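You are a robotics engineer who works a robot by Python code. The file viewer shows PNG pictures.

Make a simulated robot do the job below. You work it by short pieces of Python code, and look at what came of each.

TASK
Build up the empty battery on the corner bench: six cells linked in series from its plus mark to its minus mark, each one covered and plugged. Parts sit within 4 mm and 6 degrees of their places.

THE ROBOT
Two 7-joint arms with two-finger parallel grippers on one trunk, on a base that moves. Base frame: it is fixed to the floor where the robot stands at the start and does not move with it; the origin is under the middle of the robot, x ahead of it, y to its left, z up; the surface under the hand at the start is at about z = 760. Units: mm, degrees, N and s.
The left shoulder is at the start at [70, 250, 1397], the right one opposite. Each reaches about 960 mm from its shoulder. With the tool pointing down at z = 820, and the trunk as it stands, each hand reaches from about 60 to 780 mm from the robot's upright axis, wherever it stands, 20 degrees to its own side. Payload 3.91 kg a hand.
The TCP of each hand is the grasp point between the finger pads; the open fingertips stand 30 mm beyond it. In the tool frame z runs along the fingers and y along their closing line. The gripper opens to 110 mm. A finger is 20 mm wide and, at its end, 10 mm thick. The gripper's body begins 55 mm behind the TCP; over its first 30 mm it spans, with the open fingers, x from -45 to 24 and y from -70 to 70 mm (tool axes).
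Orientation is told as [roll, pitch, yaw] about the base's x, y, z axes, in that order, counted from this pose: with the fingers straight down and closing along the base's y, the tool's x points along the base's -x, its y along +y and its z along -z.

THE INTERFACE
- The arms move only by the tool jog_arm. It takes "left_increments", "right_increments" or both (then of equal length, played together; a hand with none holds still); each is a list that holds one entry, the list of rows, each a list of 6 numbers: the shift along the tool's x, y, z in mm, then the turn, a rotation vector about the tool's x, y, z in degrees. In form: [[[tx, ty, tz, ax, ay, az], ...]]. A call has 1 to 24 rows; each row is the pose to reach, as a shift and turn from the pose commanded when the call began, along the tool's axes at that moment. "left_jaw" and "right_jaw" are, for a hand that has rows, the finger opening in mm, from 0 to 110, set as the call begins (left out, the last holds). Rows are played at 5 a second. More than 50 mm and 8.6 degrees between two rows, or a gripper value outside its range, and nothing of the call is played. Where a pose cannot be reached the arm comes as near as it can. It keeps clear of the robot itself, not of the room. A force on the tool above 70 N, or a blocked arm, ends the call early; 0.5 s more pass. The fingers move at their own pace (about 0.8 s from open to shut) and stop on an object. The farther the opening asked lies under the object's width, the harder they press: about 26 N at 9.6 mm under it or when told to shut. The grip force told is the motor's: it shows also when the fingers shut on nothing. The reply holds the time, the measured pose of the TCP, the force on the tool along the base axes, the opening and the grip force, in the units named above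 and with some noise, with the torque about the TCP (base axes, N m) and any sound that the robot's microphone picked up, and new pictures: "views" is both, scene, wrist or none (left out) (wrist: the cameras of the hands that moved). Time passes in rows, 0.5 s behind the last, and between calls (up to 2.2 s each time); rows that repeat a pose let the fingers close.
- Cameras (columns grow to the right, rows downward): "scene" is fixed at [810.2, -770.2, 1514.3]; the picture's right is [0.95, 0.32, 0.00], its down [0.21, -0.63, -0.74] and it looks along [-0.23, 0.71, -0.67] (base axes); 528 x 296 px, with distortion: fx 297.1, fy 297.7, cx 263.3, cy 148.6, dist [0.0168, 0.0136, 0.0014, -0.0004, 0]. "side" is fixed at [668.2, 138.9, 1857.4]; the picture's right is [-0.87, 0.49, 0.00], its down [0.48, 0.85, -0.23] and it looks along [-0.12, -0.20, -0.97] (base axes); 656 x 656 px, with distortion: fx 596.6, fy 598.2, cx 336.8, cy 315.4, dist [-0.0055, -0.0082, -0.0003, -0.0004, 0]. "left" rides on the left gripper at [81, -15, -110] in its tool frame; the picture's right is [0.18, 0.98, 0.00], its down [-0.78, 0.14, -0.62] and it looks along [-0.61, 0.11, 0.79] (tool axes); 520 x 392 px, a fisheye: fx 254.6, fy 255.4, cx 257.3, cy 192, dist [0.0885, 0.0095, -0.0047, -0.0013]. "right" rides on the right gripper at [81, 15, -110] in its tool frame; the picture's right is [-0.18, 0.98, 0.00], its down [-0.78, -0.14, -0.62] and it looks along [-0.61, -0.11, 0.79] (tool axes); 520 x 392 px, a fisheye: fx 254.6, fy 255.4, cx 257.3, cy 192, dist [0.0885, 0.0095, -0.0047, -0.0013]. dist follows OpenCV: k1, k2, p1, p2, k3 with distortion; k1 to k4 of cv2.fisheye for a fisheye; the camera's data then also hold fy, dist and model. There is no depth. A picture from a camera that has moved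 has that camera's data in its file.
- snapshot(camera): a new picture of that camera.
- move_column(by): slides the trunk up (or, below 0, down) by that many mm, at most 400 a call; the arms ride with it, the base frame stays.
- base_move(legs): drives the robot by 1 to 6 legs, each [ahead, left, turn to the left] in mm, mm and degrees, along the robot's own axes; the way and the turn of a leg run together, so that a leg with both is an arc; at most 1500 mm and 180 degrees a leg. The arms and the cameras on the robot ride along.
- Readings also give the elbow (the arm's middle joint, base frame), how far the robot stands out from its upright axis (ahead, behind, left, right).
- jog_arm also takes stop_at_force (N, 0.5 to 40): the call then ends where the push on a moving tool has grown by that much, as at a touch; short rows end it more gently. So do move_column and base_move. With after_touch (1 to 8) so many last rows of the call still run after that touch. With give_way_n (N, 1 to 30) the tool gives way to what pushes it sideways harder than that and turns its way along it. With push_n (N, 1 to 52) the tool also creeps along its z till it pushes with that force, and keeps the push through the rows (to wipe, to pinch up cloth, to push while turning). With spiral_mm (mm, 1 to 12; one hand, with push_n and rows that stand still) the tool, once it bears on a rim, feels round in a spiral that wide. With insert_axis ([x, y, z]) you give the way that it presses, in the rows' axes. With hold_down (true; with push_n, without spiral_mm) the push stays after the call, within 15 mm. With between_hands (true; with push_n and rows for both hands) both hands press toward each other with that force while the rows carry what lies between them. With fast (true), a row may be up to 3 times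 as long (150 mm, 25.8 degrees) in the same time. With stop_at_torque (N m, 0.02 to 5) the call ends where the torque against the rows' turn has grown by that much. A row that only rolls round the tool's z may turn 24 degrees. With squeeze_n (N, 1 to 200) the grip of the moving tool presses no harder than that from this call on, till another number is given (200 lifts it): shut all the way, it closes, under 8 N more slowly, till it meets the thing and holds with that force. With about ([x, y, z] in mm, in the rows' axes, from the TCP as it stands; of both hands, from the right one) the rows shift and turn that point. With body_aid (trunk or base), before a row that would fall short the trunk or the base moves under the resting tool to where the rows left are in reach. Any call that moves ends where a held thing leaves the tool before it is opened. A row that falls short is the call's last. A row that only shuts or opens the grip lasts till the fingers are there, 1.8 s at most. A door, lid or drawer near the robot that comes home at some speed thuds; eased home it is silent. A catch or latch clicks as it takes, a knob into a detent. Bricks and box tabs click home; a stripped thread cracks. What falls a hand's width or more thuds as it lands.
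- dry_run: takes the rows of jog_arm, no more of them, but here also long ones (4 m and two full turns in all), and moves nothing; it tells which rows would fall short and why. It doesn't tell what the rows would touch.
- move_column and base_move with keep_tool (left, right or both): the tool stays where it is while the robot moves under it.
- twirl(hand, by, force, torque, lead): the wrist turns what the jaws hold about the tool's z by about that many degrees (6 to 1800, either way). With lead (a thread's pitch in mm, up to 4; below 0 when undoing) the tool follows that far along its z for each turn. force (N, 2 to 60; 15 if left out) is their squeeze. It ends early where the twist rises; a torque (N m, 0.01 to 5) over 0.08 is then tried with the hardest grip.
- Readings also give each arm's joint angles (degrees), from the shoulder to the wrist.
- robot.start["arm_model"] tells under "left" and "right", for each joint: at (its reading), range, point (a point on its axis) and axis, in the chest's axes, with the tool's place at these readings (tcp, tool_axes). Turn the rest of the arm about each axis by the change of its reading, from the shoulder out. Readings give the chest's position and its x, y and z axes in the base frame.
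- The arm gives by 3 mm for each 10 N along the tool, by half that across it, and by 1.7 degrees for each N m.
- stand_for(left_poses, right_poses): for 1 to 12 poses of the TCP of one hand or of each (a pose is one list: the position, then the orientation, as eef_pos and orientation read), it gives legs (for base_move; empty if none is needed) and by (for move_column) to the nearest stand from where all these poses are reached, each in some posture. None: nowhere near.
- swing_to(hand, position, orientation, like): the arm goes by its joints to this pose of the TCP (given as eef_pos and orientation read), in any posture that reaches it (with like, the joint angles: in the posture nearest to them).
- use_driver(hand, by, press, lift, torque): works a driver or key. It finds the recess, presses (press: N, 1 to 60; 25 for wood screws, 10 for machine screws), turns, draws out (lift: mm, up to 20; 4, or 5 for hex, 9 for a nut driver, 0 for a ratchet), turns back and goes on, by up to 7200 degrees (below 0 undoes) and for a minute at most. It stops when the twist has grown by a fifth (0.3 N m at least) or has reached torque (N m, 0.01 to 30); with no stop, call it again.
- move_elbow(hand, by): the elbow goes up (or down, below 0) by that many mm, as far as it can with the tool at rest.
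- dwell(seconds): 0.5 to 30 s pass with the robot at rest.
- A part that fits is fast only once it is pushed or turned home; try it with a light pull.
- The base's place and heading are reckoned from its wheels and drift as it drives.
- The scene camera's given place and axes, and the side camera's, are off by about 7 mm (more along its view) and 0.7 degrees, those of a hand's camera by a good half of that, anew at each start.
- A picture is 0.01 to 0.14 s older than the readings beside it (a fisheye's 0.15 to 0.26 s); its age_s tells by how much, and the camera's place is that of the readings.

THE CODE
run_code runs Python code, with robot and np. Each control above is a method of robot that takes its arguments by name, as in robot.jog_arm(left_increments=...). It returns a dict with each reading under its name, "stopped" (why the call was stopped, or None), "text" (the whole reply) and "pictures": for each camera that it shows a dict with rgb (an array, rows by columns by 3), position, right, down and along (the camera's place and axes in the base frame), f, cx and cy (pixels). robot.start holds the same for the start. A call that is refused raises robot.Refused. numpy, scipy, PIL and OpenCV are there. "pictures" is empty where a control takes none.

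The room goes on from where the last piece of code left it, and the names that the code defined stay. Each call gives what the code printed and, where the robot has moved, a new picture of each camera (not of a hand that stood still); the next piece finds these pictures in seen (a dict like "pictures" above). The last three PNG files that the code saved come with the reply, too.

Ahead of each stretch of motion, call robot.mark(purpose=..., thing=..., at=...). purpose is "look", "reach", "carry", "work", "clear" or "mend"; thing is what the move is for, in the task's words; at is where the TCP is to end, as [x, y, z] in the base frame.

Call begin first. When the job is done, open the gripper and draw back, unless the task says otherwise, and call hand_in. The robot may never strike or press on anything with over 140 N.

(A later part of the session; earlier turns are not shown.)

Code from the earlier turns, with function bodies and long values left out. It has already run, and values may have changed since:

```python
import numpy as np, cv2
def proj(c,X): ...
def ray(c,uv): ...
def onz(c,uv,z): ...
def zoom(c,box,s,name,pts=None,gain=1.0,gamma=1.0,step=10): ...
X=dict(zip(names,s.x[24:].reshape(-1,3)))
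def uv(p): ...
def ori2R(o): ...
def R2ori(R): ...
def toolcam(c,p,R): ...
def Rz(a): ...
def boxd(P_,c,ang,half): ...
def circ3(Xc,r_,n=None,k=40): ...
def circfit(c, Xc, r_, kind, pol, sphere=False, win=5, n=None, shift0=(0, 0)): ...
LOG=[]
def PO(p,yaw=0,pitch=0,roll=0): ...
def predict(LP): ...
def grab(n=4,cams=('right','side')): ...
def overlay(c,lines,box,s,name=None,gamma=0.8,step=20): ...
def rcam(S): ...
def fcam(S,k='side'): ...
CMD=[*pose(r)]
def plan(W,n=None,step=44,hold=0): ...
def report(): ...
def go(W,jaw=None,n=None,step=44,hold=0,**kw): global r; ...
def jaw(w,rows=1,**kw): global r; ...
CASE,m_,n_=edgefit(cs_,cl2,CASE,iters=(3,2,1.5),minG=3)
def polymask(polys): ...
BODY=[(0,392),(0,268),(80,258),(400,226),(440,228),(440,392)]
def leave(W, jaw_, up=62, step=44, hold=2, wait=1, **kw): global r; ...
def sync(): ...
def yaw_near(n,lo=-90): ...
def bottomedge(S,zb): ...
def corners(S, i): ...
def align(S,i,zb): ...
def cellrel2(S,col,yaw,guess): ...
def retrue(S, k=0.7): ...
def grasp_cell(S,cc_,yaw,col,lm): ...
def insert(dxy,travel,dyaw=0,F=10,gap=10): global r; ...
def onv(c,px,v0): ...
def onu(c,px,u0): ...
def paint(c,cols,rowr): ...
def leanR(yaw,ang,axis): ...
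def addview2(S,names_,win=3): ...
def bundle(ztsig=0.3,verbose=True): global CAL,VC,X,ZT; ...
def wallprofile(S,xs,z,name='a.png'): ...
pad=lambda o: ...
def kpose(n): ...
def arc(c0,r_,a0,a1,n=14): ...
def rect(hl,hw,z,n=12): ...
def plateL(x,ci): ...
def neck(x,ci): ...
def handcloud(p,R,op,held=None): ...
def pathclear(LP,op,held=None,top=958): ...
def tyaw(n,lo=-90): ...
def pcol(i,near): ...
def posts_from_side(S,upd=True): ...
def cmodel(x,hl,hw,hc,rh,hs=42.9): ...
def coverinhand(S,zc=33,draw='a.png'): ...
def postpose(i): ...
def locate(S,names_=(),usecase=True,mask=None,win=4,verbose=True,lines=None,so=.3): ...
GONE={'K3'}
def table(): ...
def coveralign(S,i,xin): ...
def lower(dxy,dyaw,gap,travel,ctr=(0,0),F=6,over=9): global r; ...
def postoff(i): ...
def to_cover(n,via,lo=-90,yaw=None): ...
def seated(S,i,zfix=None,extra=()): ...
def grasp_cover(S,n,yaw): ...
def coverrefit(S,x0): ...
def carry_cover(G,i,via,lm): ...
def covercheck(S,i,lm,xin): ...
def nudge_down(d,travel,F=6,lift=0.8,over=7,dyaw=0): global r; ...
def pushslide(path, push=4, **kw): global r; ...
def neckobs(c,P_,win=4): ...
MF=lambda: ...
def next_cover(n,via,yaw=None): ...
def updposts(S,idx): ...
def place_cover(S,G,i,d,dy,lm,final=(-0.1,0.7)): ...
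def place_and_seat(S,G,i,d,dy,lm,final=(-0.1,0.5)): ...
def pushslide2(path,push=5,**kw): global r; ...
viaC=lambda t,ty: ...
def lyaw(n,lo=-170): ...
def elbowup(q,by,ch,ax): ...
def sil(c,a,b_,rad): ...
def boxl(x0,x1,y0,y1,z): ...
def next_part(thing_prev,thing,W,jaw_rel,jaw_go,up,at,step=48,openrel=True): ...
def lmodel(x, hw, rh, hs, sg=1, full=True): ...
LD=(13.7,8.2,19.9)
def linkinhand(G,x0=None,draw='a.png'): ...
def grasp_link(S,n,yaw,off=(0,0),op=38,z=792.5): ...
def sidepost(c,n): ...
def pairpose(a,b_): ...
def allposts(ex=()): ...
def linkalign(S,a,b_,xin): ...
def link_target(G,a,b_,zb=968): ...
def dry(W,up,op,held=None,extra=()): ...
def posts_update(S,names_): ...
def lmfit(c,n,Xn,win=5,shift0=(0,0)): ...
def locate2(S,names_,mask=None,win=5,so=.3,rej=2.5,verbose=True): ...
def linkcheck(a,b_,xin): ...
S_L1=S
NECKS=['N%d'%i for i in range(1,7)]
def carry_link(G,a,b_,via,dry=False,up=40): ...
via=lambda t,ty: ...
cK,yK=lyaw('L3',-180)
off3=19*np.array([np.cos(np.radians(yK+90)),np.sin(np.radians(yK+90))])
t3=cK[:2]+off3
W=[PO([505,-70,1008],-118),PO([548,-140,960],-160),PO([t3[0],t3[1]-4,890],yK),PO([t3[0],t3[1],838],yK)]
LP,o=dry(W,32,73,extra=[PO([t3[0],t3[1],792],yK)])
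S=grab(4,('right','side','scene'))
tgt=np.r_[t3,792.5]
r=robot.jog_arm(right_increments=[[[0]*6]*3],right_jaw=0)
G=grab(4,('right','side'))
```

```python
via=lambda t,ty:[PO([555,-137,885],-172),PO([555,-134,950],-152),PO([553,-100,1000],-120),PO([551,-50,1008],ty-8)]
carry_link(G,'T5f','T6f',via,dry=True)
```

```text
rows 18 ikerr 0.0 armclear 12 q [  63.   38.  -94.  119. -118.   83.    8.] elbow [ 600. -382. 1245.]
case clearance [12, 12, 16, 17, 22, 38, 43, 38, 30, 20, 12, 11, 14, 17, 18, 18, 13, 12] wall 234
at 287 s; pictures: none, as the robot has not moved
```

```python
S,d,dy,zu=carry_link(G,'T5f','T6f',via)
```

```text
rows 18 ikerr 0.0 armclear 12 q [  63.   38.  -94.  119. -118.   83.    8.] elbow [ 600. -382. 1245.]
case clearance [12, 12, 16, 17, 22, 38, 43, 38, 30, 20, 12, 11, 14, 17, 18, 18, 13, 12] wall 234
t 291.3 stop None pos [550.1, -18.0, 998.7] ori [0.1, -0.2, -87.8] F [1.0, -0.1, -1.2] T [0.02, -0.03, 0.02] open 26.6 grip 25.9 q [64, 38, -94, 120, -119, 83, 9] elbow [597, -381, 1244] chz 1392.7
   meas-target [-0.2  0.6 -2.6]
link in hand [0.46, -0.14, 23.19, 0.22, 1.29, -0.1] 0.24 88
locate [0.56, 1.03, 2.21, -0.09, -0.05, -0.05] {'T3n': [0.2, -1.5], 'T4f': [-0.3, 0.4], 'T5n': [0.6, -0.0], 'T6n': [-0.0, 0.6], 'P4': [-0.0, -0.2], 'N3': [-0.6, 0.0], 'N4': [-0.2, -0.5], 'N5': [-0.5, -0.7]}
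true [ 550.7  -17.  1000.9] [0.15, -0.29, -87.85] shift [-0.43, -1.43] dyaw 0.39 underside z 967.4 967.7 post spacing 40.7
at 291 s; pictures: scene, right, side, a.png
```

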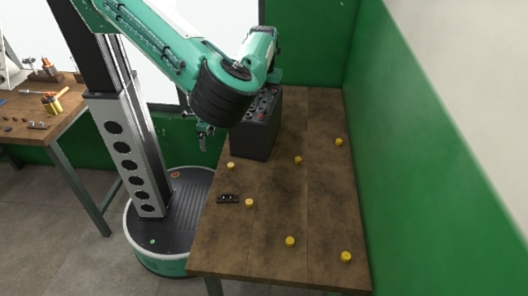

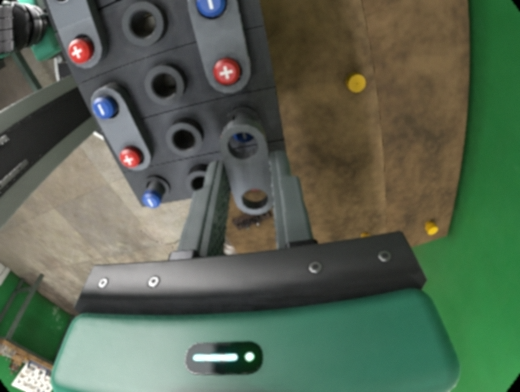

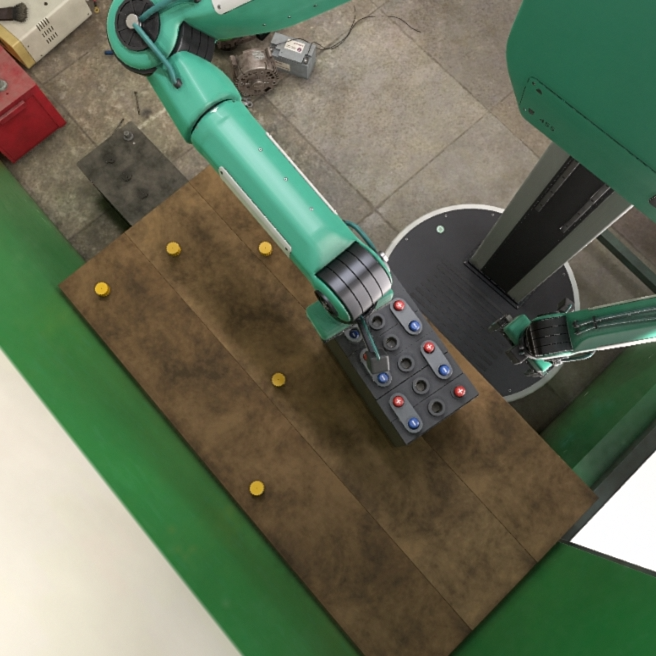

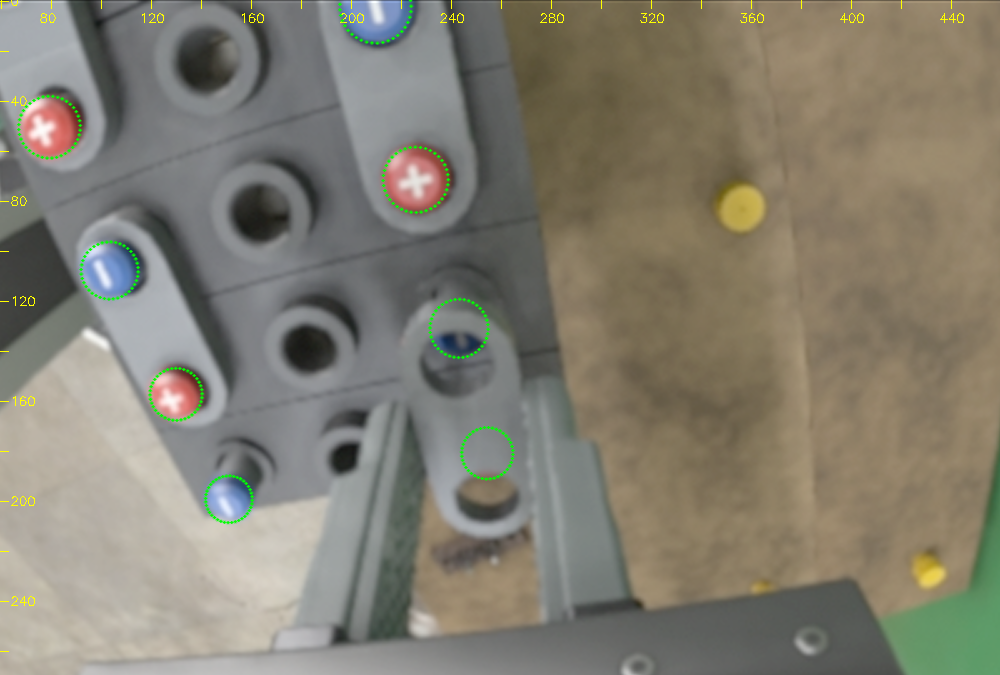

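```python
G['xin']=np.array([-0.5,-0.2,24.4,0.2,0,0]); d,dy,zu=linkalign(S,'T5f','T6f',G['xin'])
lower(d,dy,zu-958,zu-939.7,F=7,over=5)
Q,c_=linkcheck('T5f','T6f',G['xin'])
```

```text
true [ 550.7  -17.  1000.9] [0.15, -0.29, -87.85] shift [-0.58, -1.93] dyaw 0.37 underside z 968.1 968.3 post spacing 40.7
t 294.0 stop stopped in row 10 (right hand): the force on the tool changed by as much as was asked; the commanded pose now lies on the row's line, as far along as the tool got pos [550.0, -19.7, 970.9] ori [-0.1, 0.0, -87.3] F [0.2, -0.5, 0.0] T [0.04, 0.0, 0.01] open 26.6 grip 25.7 q [61, 38, -96, 117, -122, 81, 7] elbow [593, -381, 1234] chz 1392.6
   >> ["stopped in row 10 (right hand): the force on the tool changed by as much as was asked; the commanded pose now lies on the row's line, as far along as the tool got"]
   went down 27.8 of expected 28.5
link top z 949.1 offset from posts [ 0.7 -0.1]
at 294 s; pictures: scene, right, side, a.png
```

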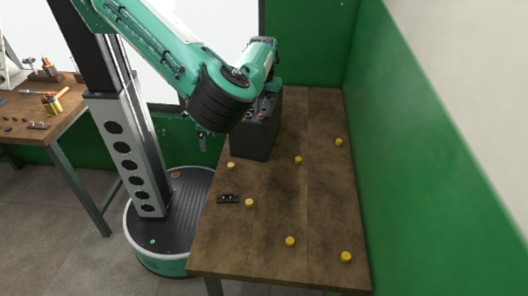

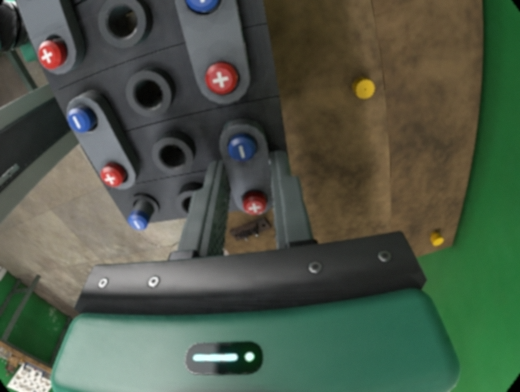

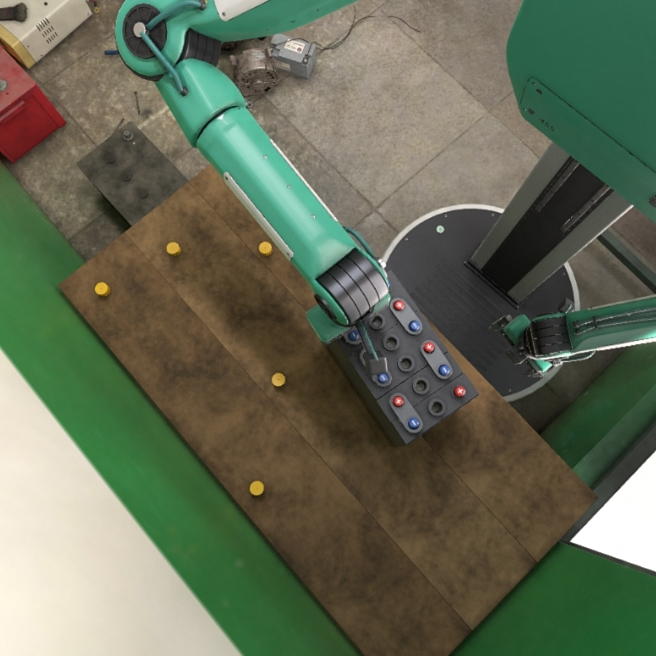

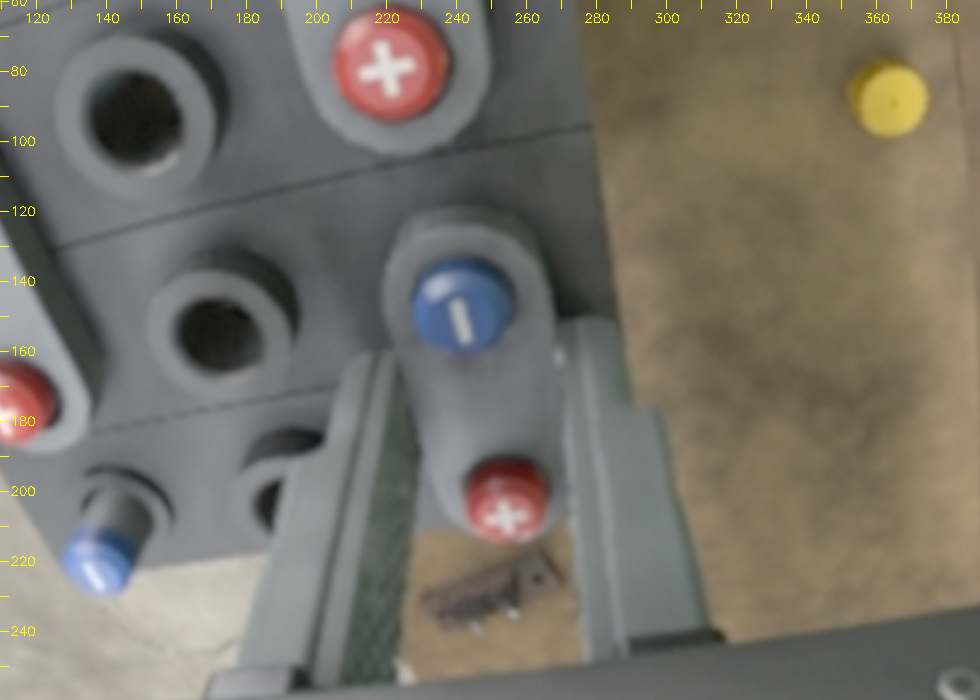

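```python
from PIL import Image
def plugview(c,n,fn,k=12,w=28):
    q=proj(c,X[n]-[0,0,10])[0]; box=(int(q[0]-w),int(q[1]-w),int(q[0]+w),int(q[1]+w))
    v=X[n]-c['position']; print(n,'elev',round(np.degrees(np.arctan2(-v[2],np.hypot(*v[:2])))),'dist',round(np.linalg.norm(v)))
    overlay(c,[arc(X[n],12,0,350,18),arc(X[n]-[0,0,12],12,0,350,18),arc(np.r_[X[n][:2],760.3],7,0,350,12)],box,k,fn,gamma=0.7)
plugview(S_L1['cam'],'P1','a.png'); plugview(S_L1['cam'],'P6','b.png',k=16,w=20)
S0=grab(8,('scene',)); plugview(fcam(S0,'scene'),'P6','c.png',k=24,w=14)
```

```text
P1 elev 44 dist 231
P6 elev 33 dist 298
P6 elev 59 dist 862
at 294 s; pictures: a.png, b.png, c.png
```

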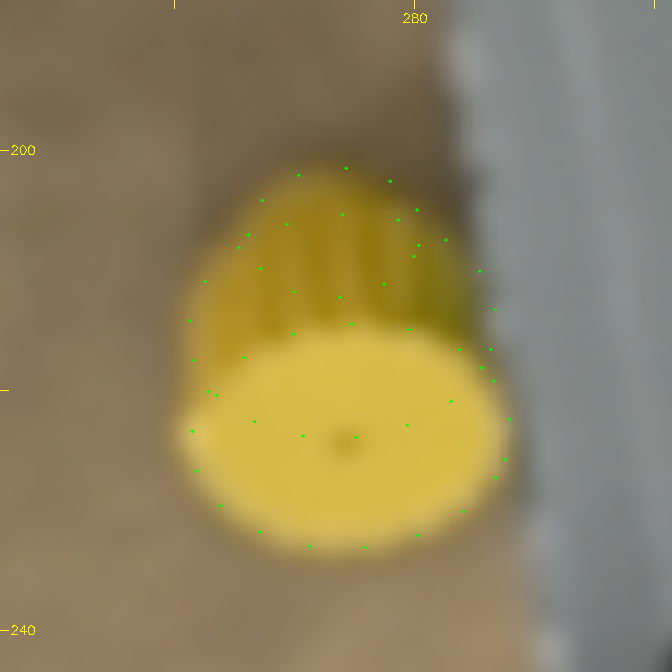

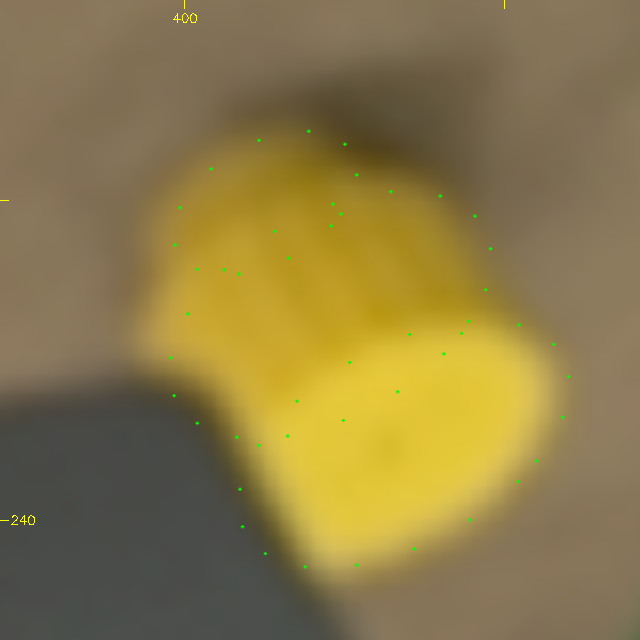

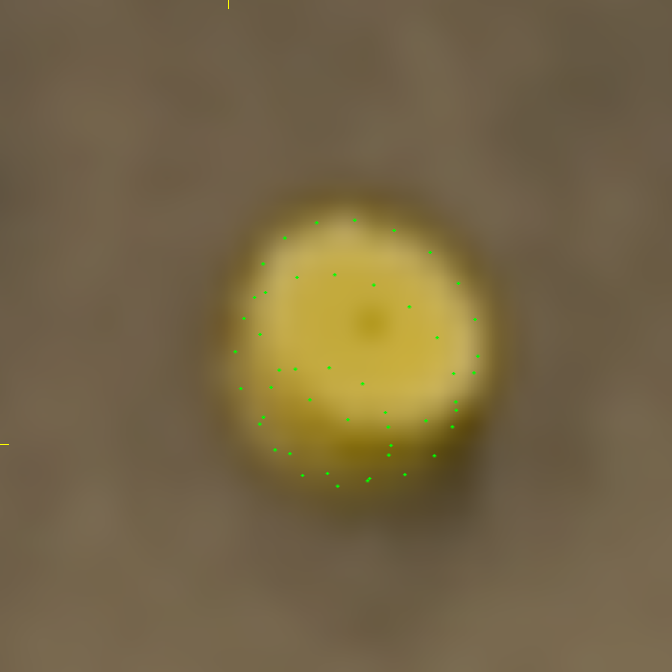

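```python
def handcloud(p,R,op,held=None):
    L=[[x,y,z] for x in(-10,10) for y in(-op/2-14,op/2+14) for z in (30,0,-30)]+[[x,y,z] for x in(-24,24) for y in(-59,-28,0,28,59) for z in(-55,-110)]+[[-47,y,z] for y in(-25,25) for z in(-55,-110)]
    L+=[[90+a,15+b_,-120+c] for a in(-22,22) for b_ in(-20,20) for c in(-22,22)]+[[56*np.cos(t),56*np.sin(t),z] for t in np.arange(0,6.28,.52) for z in(-150,-190,-220)]
    if held is not None: L+=list(held)
    return p+np.array(L,float)@R.T
def pathclear(LP,op,held=None,top=960):
    dc=[boxd(handcloud(p,R,op,held),[CASE[0],CASE[1],(760+top)/2],CASE[3],[69,123,(top-760)/2]).min() for p,R in LP]
    dw=[858-uv(handcloud(p,R,op,held))[:,0].max() for p,R in LP]
    print('case clearance',np.round(dc).astype(int).tolist(),'wall',np.round(dw).astype(int).tolist()[-8:],round(min(dw)))
def plugpose(n,yaw,pitch=0,up=0):
    R=ori2R([0,pitch,yaw]); g=np.r_[X[n][:2],783.6-5+up]; return g-R@[0,0,24.5],R
yP,pP=10,-14
hv=plugpose('P5',yP,pP,42); print(hv[0],R2ori(hv[1]))
W=[PO([630,15,1003],-62,-3),PO([730,72,955],-22,-10),PO(hv[0]+[-10,-5,45],yP-4,pP),hv]
LP,o=dry(W,32,36,extra=[plugpose('P5',yP,pP)]); print(uv(o[-1][2]).round())
```

```text
[802.4 121.4 844.4] [  0. -14.  10.]
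rows 21 ikerr 0.0 armclear 94 q [  60.    3. -105.   40. -113.   49. -122.] elbow [ 584. -145. 1188.]
case clearance [-11, 13, 13, 13, 13, 24, 41, 57, 75, 92, 97, 89, 83, 78, 78, 81, 88, 88, 89, 89, 89] wall [66, 52, 39, 28, 19, 15, 15, 15] 15
[[ 189. -216. 1391.]
 [ 196. -291. 1391.]
 [ 300. -290. 1332.]
 [ 540. -266. 1188.]
 [ 621. -207. 1122.]
 [ 764.  -50.  987.]
 [ 777.  -51.  933.]]
at 294 s; pictures: none, as the robot has not moved
```

```python
def next_plug(prev,n,W,rel,up,jg=35):
    robot.mark(purpose='clear',thing=prev,at=(CMD[0]+[0,0,up]).tolist())
    jaw(rel)
    robot.mark(purpose='reach',thing='plug',at=(W[-1][0]-[0,0,42]).tolist())
    leave(W,jg,up=up,wait=0,step=48); assert r['stopped'] is None
    S=grab(4,('right','side','scene'))
    locate2(S,table(),mask=polymask([BODY]),win=6); print(S['true'][0],R2ori(S['true'][1]))
    overlay(S['cam'],[arc(X[n],12,0,350,36),np.array([X[n]]*2)],(150,60,370,250),4.5,'a.png',gamma=0.7)
    zoom(S['side'],(300,260,500,460),5,'b.png',gamma=0.6); return S
S=next_plug('link','P5',W,35,32)
```

```text
t 294.5 stop None pos [549.9, -20.1, 971.1] ori [-0.1, 0.0, -87.3] F [0.2, 0.1, -0.1] T [0.03, 0.02, -0.02] open 34.8 grip 0.0 q [61, 38, -96, 117, -121, 80, 7] elbow [592, -383, 1234] chz 1392.7
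t 299.2 stop None pos [800.6, 119.6, 844.2] ori [-0.1, -13.8, 9.9] F [-0.6, 0.5, -0.8] T [0.01, -0.03, 0.03] open 34.8 grip 0.0 q [64, 8, -105, 51, -114, 54, -116] elbow [605, -171, 1216] chz 1392.4
   meas-target [-1.8 -1.8 -0.2]
locate [-0.74, 0.56, -0.6, 0.01, 0.01, 0.0] {'P5': [0.0, -0.0]}
[799.9 120.2 843.6] [ -0.1 -13.8   9.9]
at 299 s; pictures: scene, right, side, a.png, b.png
```

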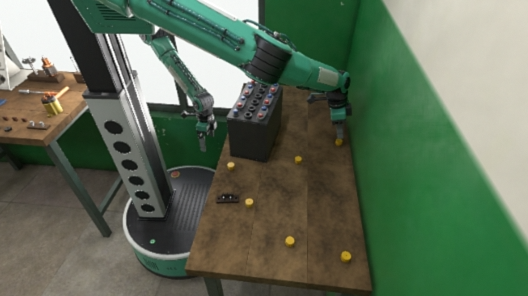

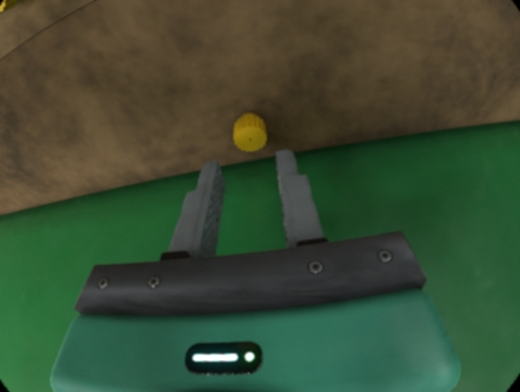

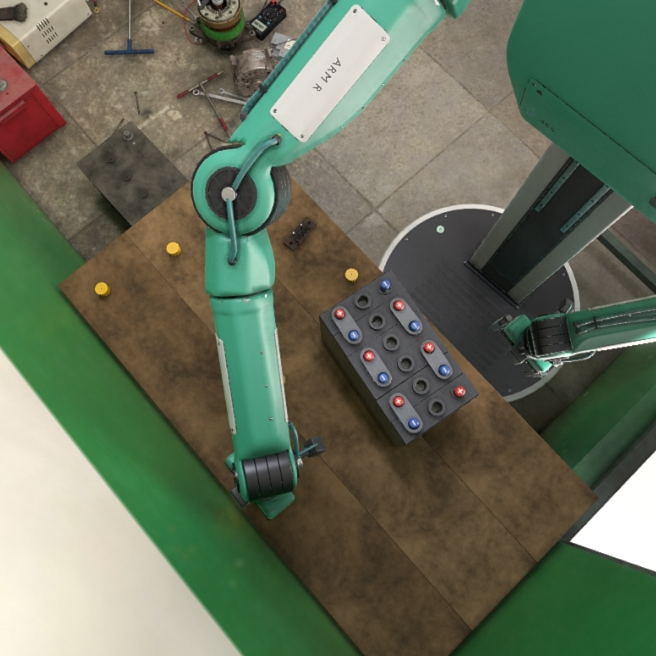

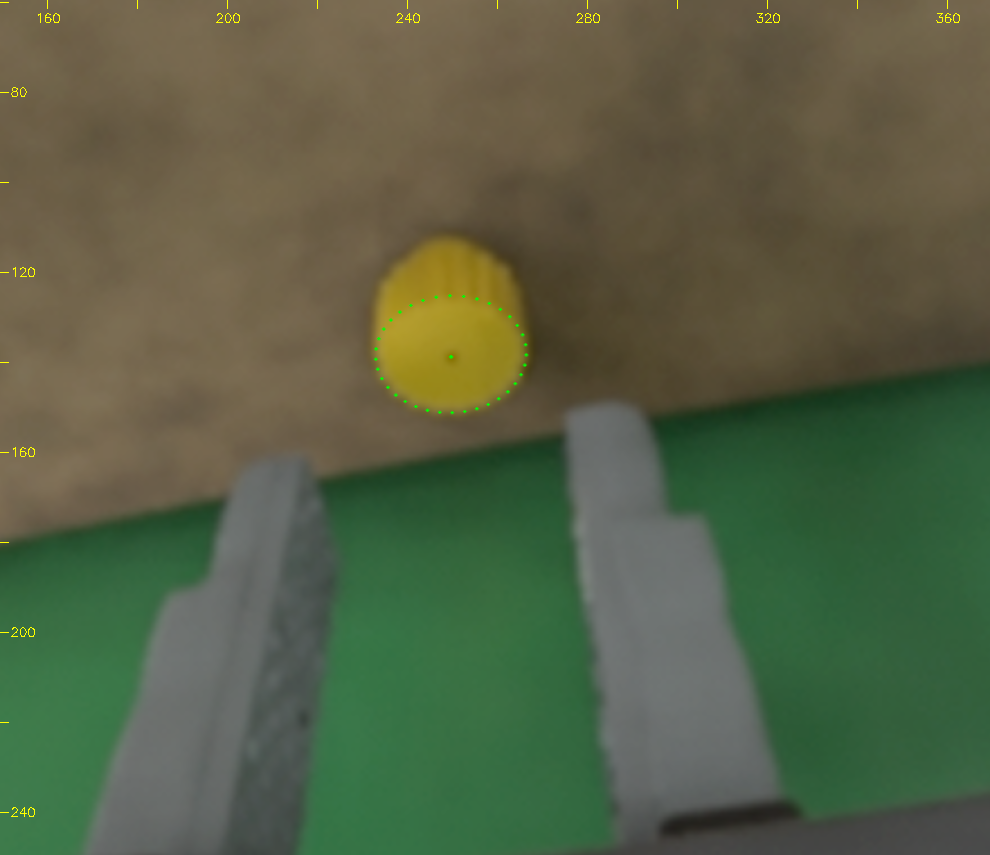

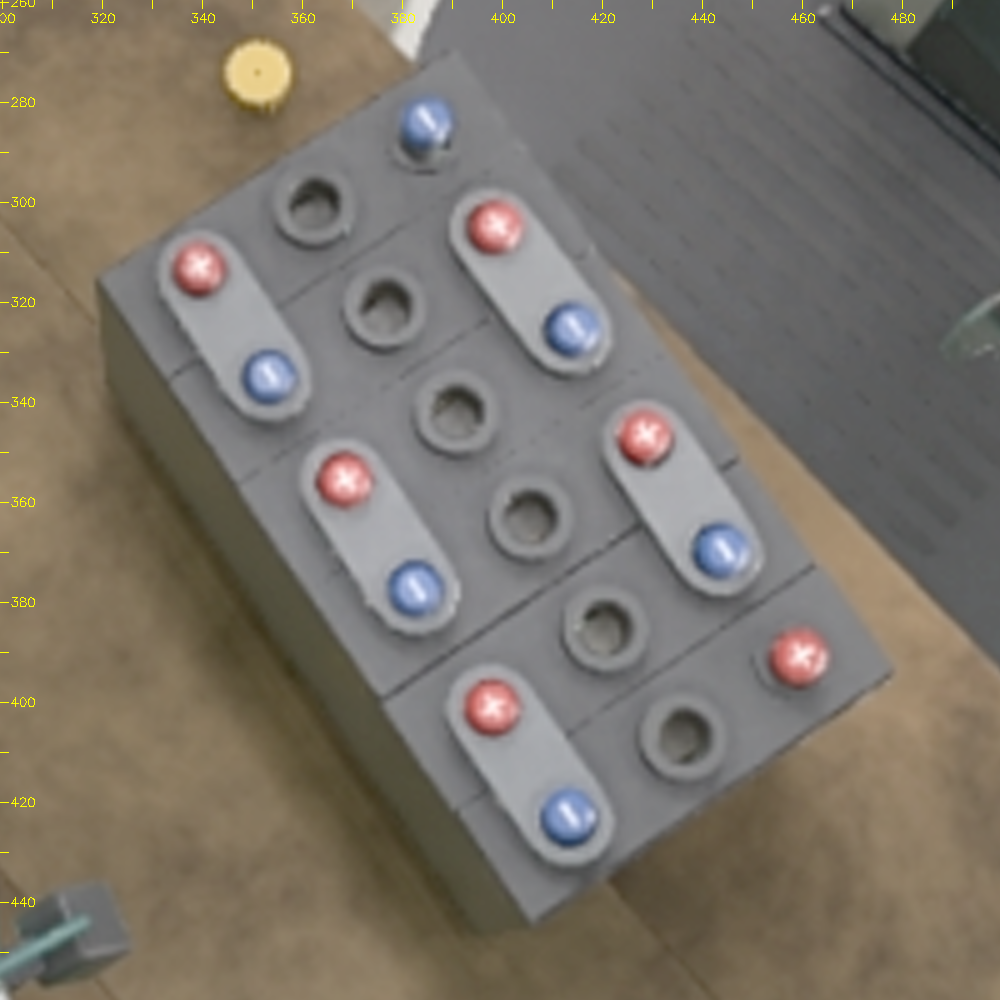

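```python
def dotfind(c,q0,w=5):
    I=cv2.GaussianBlur(c['rgb'].astype(float)[...,:2].mean(2),(0,0),0.8); I=cv2.GaussianBlur(I,(0,0),2.5)-I
    x0,y0=int(round(q0[0])),int(round(q0[1])); sub=I[y0-w:y0+w+1,x0-w:x0+w+1]; k=np.unravel_index(sub.argmax(),sub.shape); yy,xx=y0-w+k[0],x0-w+k[1]
    px=lambda a,b_,c_:0.5*(a-c_)/(a-2*b_+c_)
    return np.array([xx+px(I[yy,xx-1],I[yy,xx],I[yy,xx+1]),yy+px(I[yy-1,xx],I[yy,xx],I[yy+1,xx])]),I[yy,xx]
def plugin(G,top0,axis,draw='a.png',w=6):
    # top centre of the held plug in the tool frame: on the ray through the vent dot, at the height along its axis that the grasp gave
    TC=toolcam(rcam(G),*G['pose']); q,s=dotfind(TC,proj(TC,top0)[0],w); v=np.ravel(ray(TC,q[None]))[-3:]
    t=((top0-TC['position'])@axis)/(v@axis); top=TC['position']+t*v
    print('plug top in hand',top.round(2),'was',top0.round(2),'dot',round(s,1),'axis',axis.round(3))
    if draw: overlay(TC,[circ3(top,12,axis),circ3(top-13*axis,12,axis),circ3(top-23.2*axis,7,axis)],(190,110,310,230),8,draw,gamma=0.7)
    return top
def grasp_plug(S,n,yaw,pitch=0):
    retrue(S); tg=plugpose(n,yaw,pitch)
    robot.mark(purpose='reach',thing='plug',at=tg[0].tolist())
    go([plugpose(n,yaw,pitch,20),tg],n=5); assert r['stopped'] is None and abs(r['right_force'][2])<8
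    jaw(0,rows=2); assert 20<r['right_opening']<26
    G=grab(4,('right',)); p,R=G['pose']; p=p+S['true'][0]-S['pose'][0]; R=S['true'][1]@S['pose'][1].T@R
    axis=R.T@[0,0,1]; axis[1]=0; axis/=np.linalg.norm(axis); top0=R.T@(X[n]-p); top0[1]=0
    G['axis']=axis; G['top']=plugin(G,top0,axis); GONE.add(n); return G
G=grasp_plug(S,'P5',yP,pP)
```

```text
t 301.0 stop None pos [803.4, 121.4, 803.9] ori [-0.3, -14.3, 9.9] F [0.0, 0.5, -0.1] T [-0.03, 0.01, 0.01] open 34.8 grip 0.0 q [60, 4, -105, 41, -114, 49, -120] elbow [586, -148, 1192] chz 1392.4
   meas-target [ 1.  -0.   1.5]
t 301.8 stop None pos [803.4, 121.6, 803.8] ori [-0.2, -14.3, 9.9] F [0.1, -1.4, -0.4] T [-0.03, 0.03, 0.04] open 21.8 grip 26.1 q [60, 4, -105, 41, -114, 49, -120] elbow [587, -148, 1192] chz 1392.4
plug top in hand [ 0.6 -0.2 20.2] was [-0.5  0.  20.5] dot 10.4 axis [-0.2  0.  -1. ]
at 302 s; pictures: scene, right, side, a.png
```

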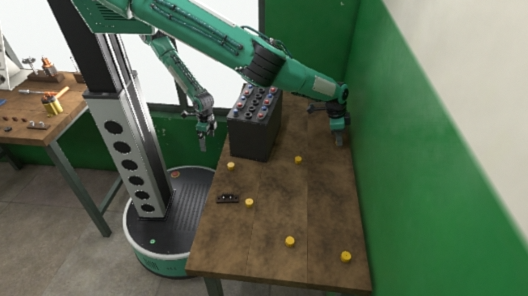

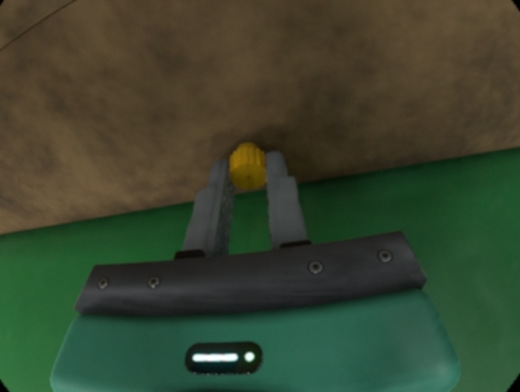

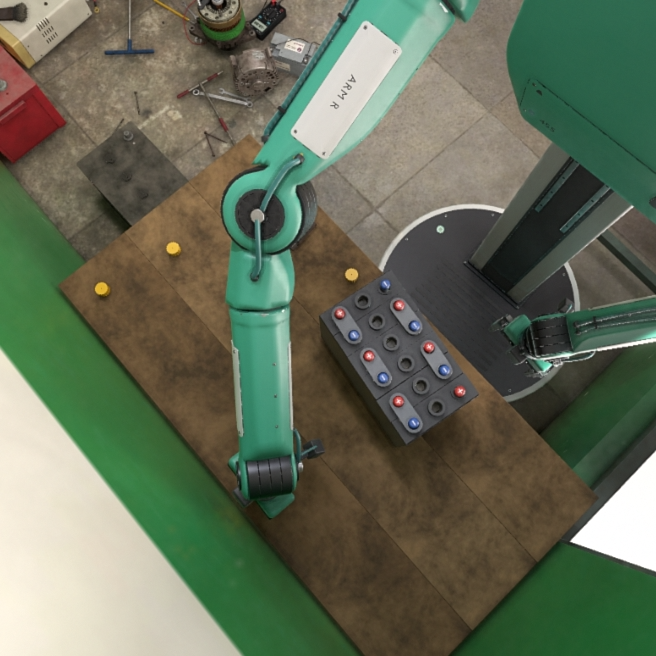

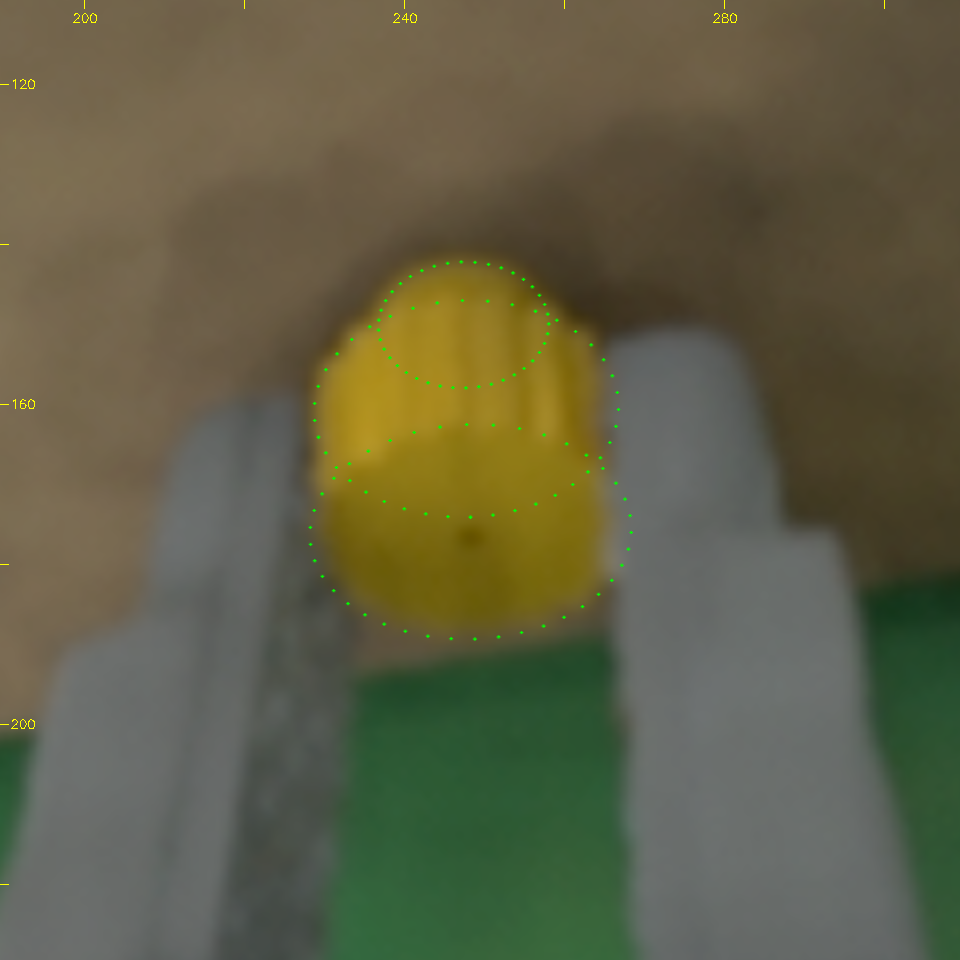

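```python
MPL=polymask([[(198,152),(232,138),(262,134),(288,143),(312,245),(176,262)],BODY])
STEM=23.2
def plug_target(G,i,yaw,ztip):
    a=G['axis']; pitch=np.degrees(np.arcsin(a[0])); R=ori2R([0,pitch,yaw]); assert (R@a)[2]>0.9999,(R@a)
    tip=G['top']-STEM*a; return np.r_[X['N%d'%i][:2],ztip]-R@tip,R,pitch
def plugalign(S,G,i):
    p_,R_=S['true']; tip=p_+R_@(G['top']-STEM*G['axis']); d=(X['N%d'%i]-tip)[:2]; ax_=R_@G['axis']
    print('true',p_.round(1),R2ori(R_).round(2).tolist(),'shift',d.round(2).tolist(),'tip z',round(tip[2],1),'tilt',np.degrees(ax_[:2]).round(1).tolist()); return d,tip[2]
PLUGGED=set()
def batlm(i): return allposts()+table()+[n for n in NECKS if int(n[1])!=i and int(n[1]) not in PLUGGED]
def carry_plug(G,i,yaw,via,dry=False,up=30,ztip=960):
    t,Rt,pitch=plug_target(G,i,yaw,ztip); W=[(CMD[0]+[0,0,up],CMD[1])]+via(t,yaw,pitch)+[(t,Rt)]
    held=[G['top']-STEM*G['axis']+[a,b_,0] for a in(-7,7) for b_ in(-7,7)]
    LP,_=plan(W,hold=2); o=predict(LP); pathclear(LP,22,held)
    if dry: return
    robot.mark(purpose='carry',thing='plug',at=(t-[0,0,ztip-935.5]).tolist())
    go(W,hold=2); assert r['stopped'] is None
    S=grab(4,('right','side')); t2=plugin(S,G['top'],G['axis'],draw=None,w=3)
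    locate2(S,batlm(i),mask=MPL,win=6); d,zt=plugalign(S,G,i)
    p_,R_=S['true']; tip=p_+R_@(G['top']-STEM*G['axis']); n='N%d'%i
    overlay(S['cam'],[circ3(X[n],7.9),circ3(X[n],13),circ3(tip,7,R_@G['axis'])],(170,80,330,220),6,'a.png',gamma=0.6)
    return S,d,zt
posts_update(S,[n for n in X if n[0]=='T'])
c=fcam(S)
for i in range(1,7):
    f_=circfit(c,X['N%d'%i],7.9,'logL',1,False,2); Pn=onz(c,f_[0],945.5)[0]+Rz(CASE[3])@[0.05,0.35,0]; print(i,(Pn-X['N%d'%i]).round(2),end=' '); X['N%d'%i]=(Pn+X['N%d'%i])/2
via=lambda t,y,pi:[PO([760,128,915],9,pi),PO([655,142,1005],7,pi),PO([550,153,1019],5,pi)]
S,d,zt=carry_plug(G,1,4,via)
```

```text
T1n [-0.1, 0.0] 7.7 5.5  | T1f [0.0, -0.0] 7.5 4.2  | T2n [-0.0, -0.0] 7.5 4.2  | T2f [-0.1, 0.0] 7.7 5.8  | T3n [-0.0, 0.0] 7.7 5.6  | T3f [0.0, 0.1] 7.6 4.1  | T4n [-0.2, 0.1] 7.5 3.9  | T4f [-0.1, -0.0] 7.8 5.6  | T5n [-0.1, 0.0] 7.8 5.4  | T5f [-0.0, -0.0] 7.6 3.7  | T6n [-0.1, -0.0] 7.5 3.9  | T6f [-0.0, -0.1] 7.7 5.1  | 
1 [0. 0. 0.] 2 [0.2 0.1 0. ] 3 [0.  0.1 0. ] 4 [0.1 0.  0. ] 5 [0.1 0.1 0. ] 6 [0.  0.1 0. ] rows 13 ikerr 0.0 armclear 101 q [  72.    7. -106.  108. -125.   86.  -59.] elbow [ 625. -159. 1264.]
case clearance [89, 89, 79, 64, 61, 79, 103, 75, 38, 14, 11, 2, -2] wall [101, 132, 164, 201, 240, 277, 302, 310] 15
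t 304.9 stop None pos [493.4, 157.2, 1002.8] ori [-0.1, -14.2, 4.1] F [-0.3, 0.0, -0.1] T [0.02, -0.02, -0.02] open 21.8 grip 25.5 q [73, 7, -107, 108, -125, 86, -59] elbow [622, -157, 1271] chz 1392.3
   meas-target [ 2.9 -1.  -0.2]
plug top in hand [ 0.7  0.1 20.2] was [ 0.6 -0.2 20.2] dot 12.1 axis [-0.2  0.  -1. ]
locate [-0.49, 0.18, 1.82, 0.07, 0.04, 0.2] {'T1n': [0.0, 0.0], 'T2n': [-0.5, 0.3], 'T3n': [0.3, -0.1], 'T3f': [0.0, -0.1], 'T4n': [-0.6, -0.0], 'T4f': [-0.1, -0.1], 'T5n': [-0.1, -0.0], 'T5f': [-0.0, -0.1], 'T6f': [-0.0, -0.1], 'P1': [-0.3, -0.1], 'P6': [0.3, 0.4], 'N2': [1.1, -0.1], 'N3': [0.8, 0.1], 'N4': [1.0, 0.0], 'N5': [0.8, -0.2]}
true [ 492.9  157.4 1004.6] [-0.03, -14.16, 4.28] shift [-2.3, 0.87] tip z 961.6 tilt [0.1, 0.0]
at 305 s; pictures: scene, right, side, a.png
```

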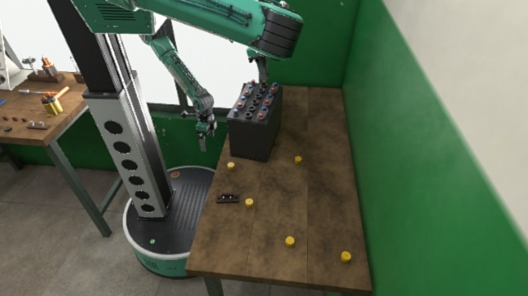

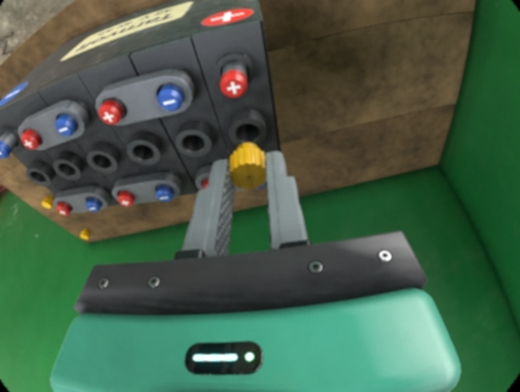

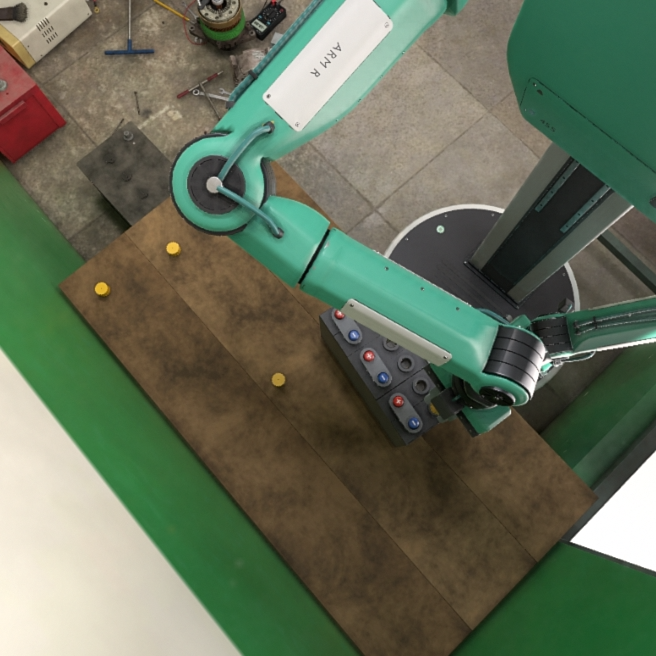

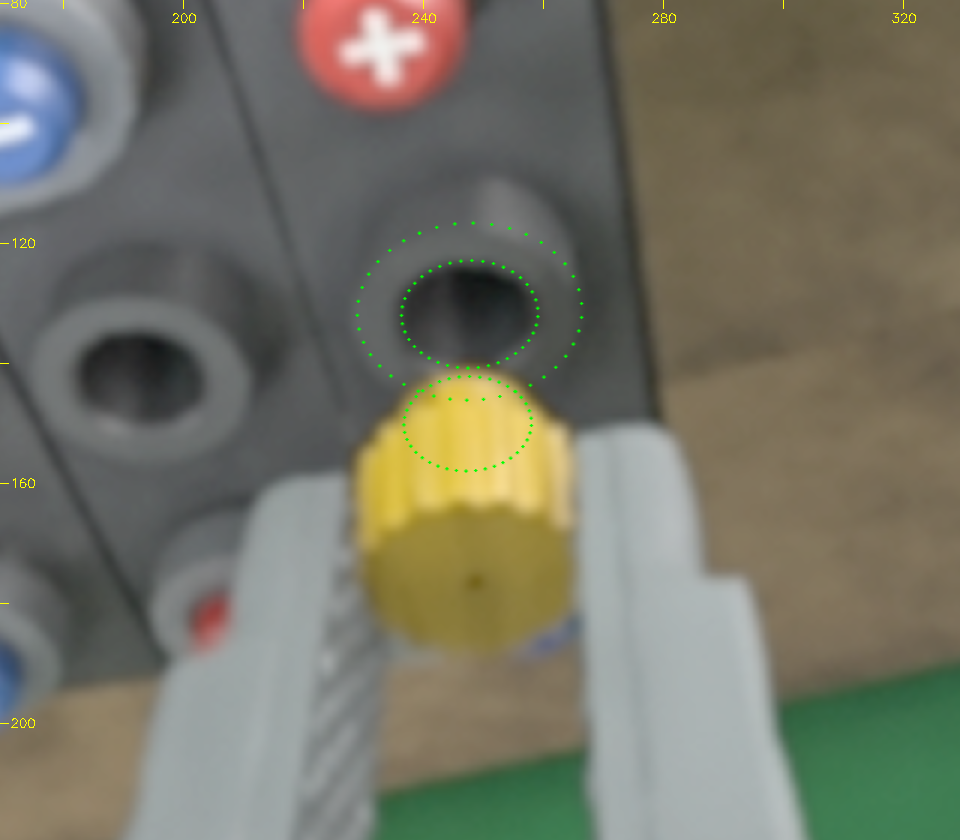

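```python
p_,R_=S['true']; top=p_+R_@G['top']; c=fcam(S)
overlay(c,[circ3(top,11.7),circ3(top-[0,0,13],11.7)],(414,389,454,429),22,'a.png',gamma=0.55)
f_=lmfit(S['cam'],'N1',X['N1'],3); print(f_, onz(S['cam'],f_[0],945.5)-X['N1'])
```

```text
(array([247. , 132.6]), np.float64(7.5889813399438015), np.float64(3.661769151687622)) [[ 0.3 -0.6  0. ]]
at 305 s; pictures: a.png
```

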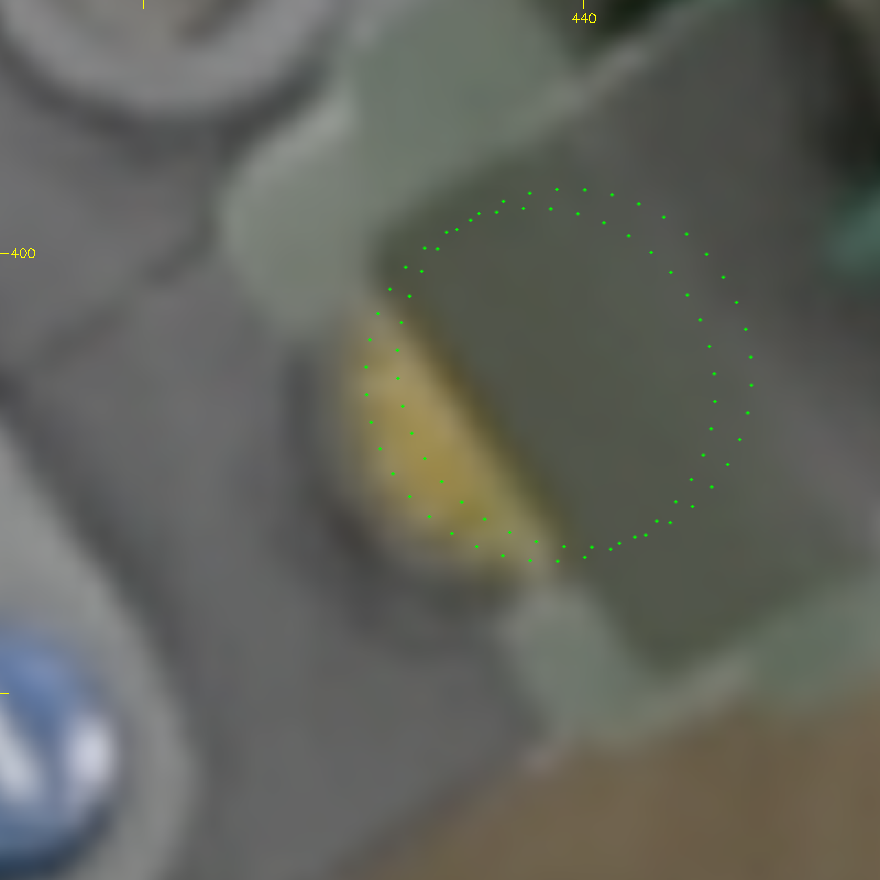

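```python
def plugcheck(G,i):
    Q=grab(3,('right',)); t2=plugin(Q,G['top'],G['axis'],draw=None,w=4); locate2(Q,batlm(i),mask=MPL,win=5,verbose=False); p_,R_=Q['true']; c_=p_+R_@t2
    print('plug top z',round(c_[2],1),'offset',(c_-X['N%d'%i])[:2].round(1)); zoom(Q['right'],(150,70,350,230),5,'a.png',gamma=0.6); return Q,c_
lower(d+[-0.1,-0.4],0,zt-945.5,zt-935.5,F=8,over=7)
Q,c_=plugcheck(G,1)
```

```text
t 307.6 stop stopped in row 10 (right hand): the force on the tool changed by as much as was asked; the commanded pose now lies on the row's line, as far along as the tool got pos [490.6, 158.8, 978.5] ori [-0.1, -14.3, 4.2] F [1.5, -0.4, 0.1] T [0.0, -0.05, 0.04] open 21.8 grip 26.2 q [71, 6, -108, 106, -127, 84, -59] elbow [621, -154, 1257] chz 1392.2
   >> ['heard: snap', "stopped in row 10 (right hand): the force on the tool changed by as much as was asked; the commanded pose now lies on the row's line, as far along as the tool got"]
   went down 24.3 of expected 26.1
plug top in hand [ 0.7  0.1 20.2] was [ 0.6 -0.2 20.2] dot 12.0 axis [-0.2  0.  -1. ]
plug top z 961.4 offset [-0.2  0.3]
at 308 s; pictures: scene, right, side, a.png
```

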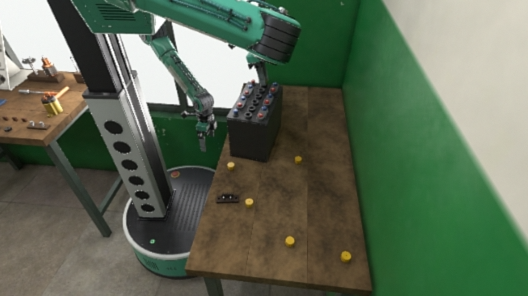

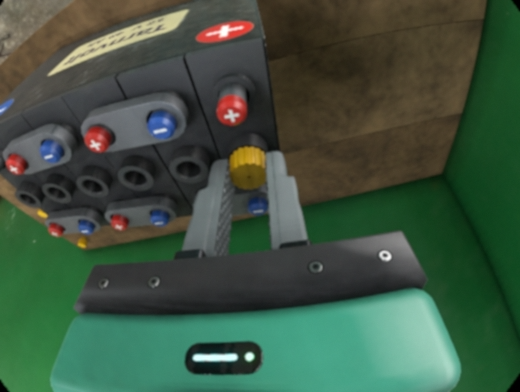

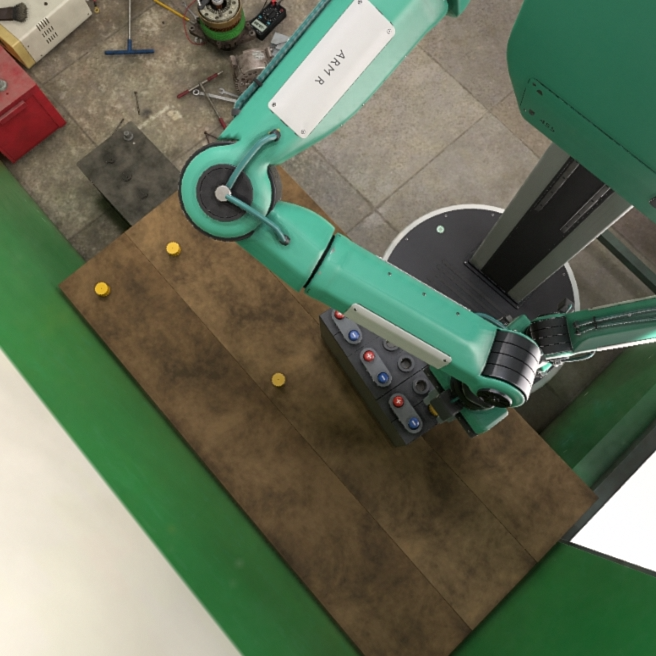

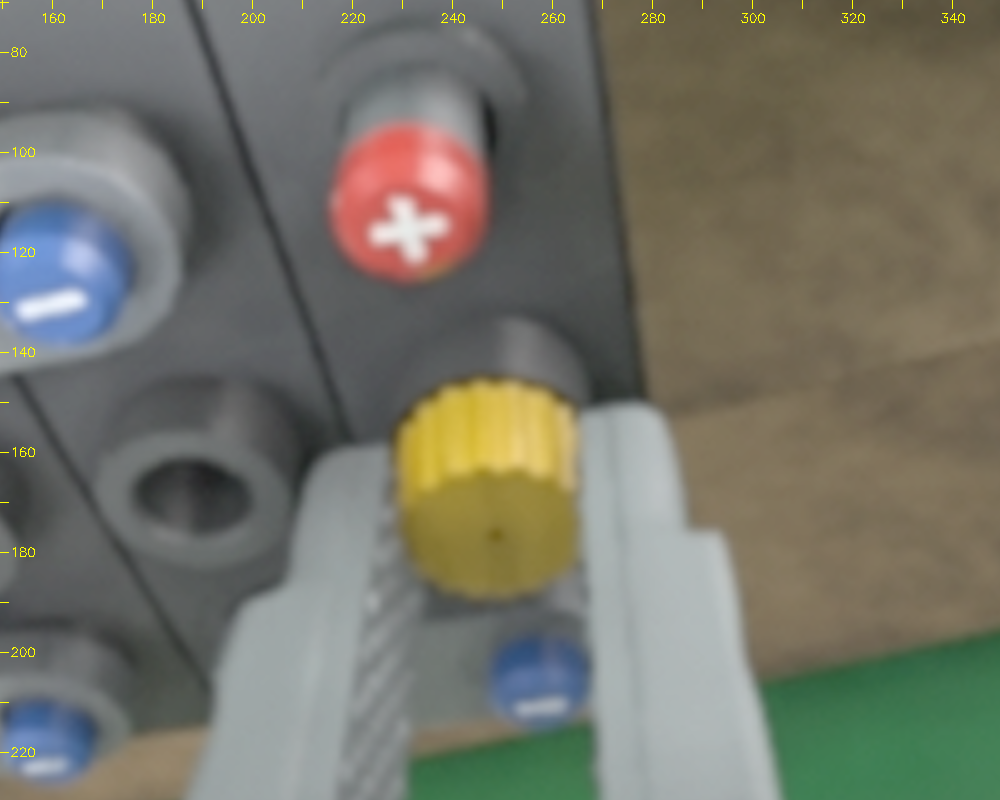

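```python
print([(l['time'],[s for s in l['text'].split('\n') if 'heard' in s]) for l in LOG if 'heard' in l['text']])
PLUGGED.add(1)
yP,pP=-30,0
hv=plugpose('P4',yP,pP,42)
W=[PO([575,105,1008],-8,-9),PO([655,20,975],-20,-4),PO(hv[0]+[-4,5,50],yP+1,pP),hv]
LP,o=dry(W,30,35,extra=[plugpose('P4',yP,pP)]); print([(np.round(p).astype(int).tolist(),round(R2ori(R)[2])) for p,R in LP])
```

```text
[(307.6, ['heard: snap'])]
rows 14 ikerr 0.0 armclear 49 q [  58.   29. -103.   77. -115.   58.  -74.] elbow [ 594. -320. 1196.]
case clearance [-5, 17, 17, 17, 17, 29, 48, 62, 60, 47, 16, 13, 13, 13] wall [177, 163, 150, 141, 137, 135, 135, 135] 135
[([491, 159, 987], 4), ([491, 159, 1008], 4), ([513, 146, 1008], 1), ([554, 120, 1008], -5), ([586, 96, 1007], -10), ([613, 68, 1000], -13), ([638, 41, 988], -17), ([657, 18, 973], -20), ([670, -1, 946], -25), ([680, -15, 910], -28), ([685, -22, 874], -30), ([686, -24, 837], -30), ([686, -24, 812], -30), ([686, -24, 803], -30)]
at 308 s; pictures: none, as the robot has not moved
```

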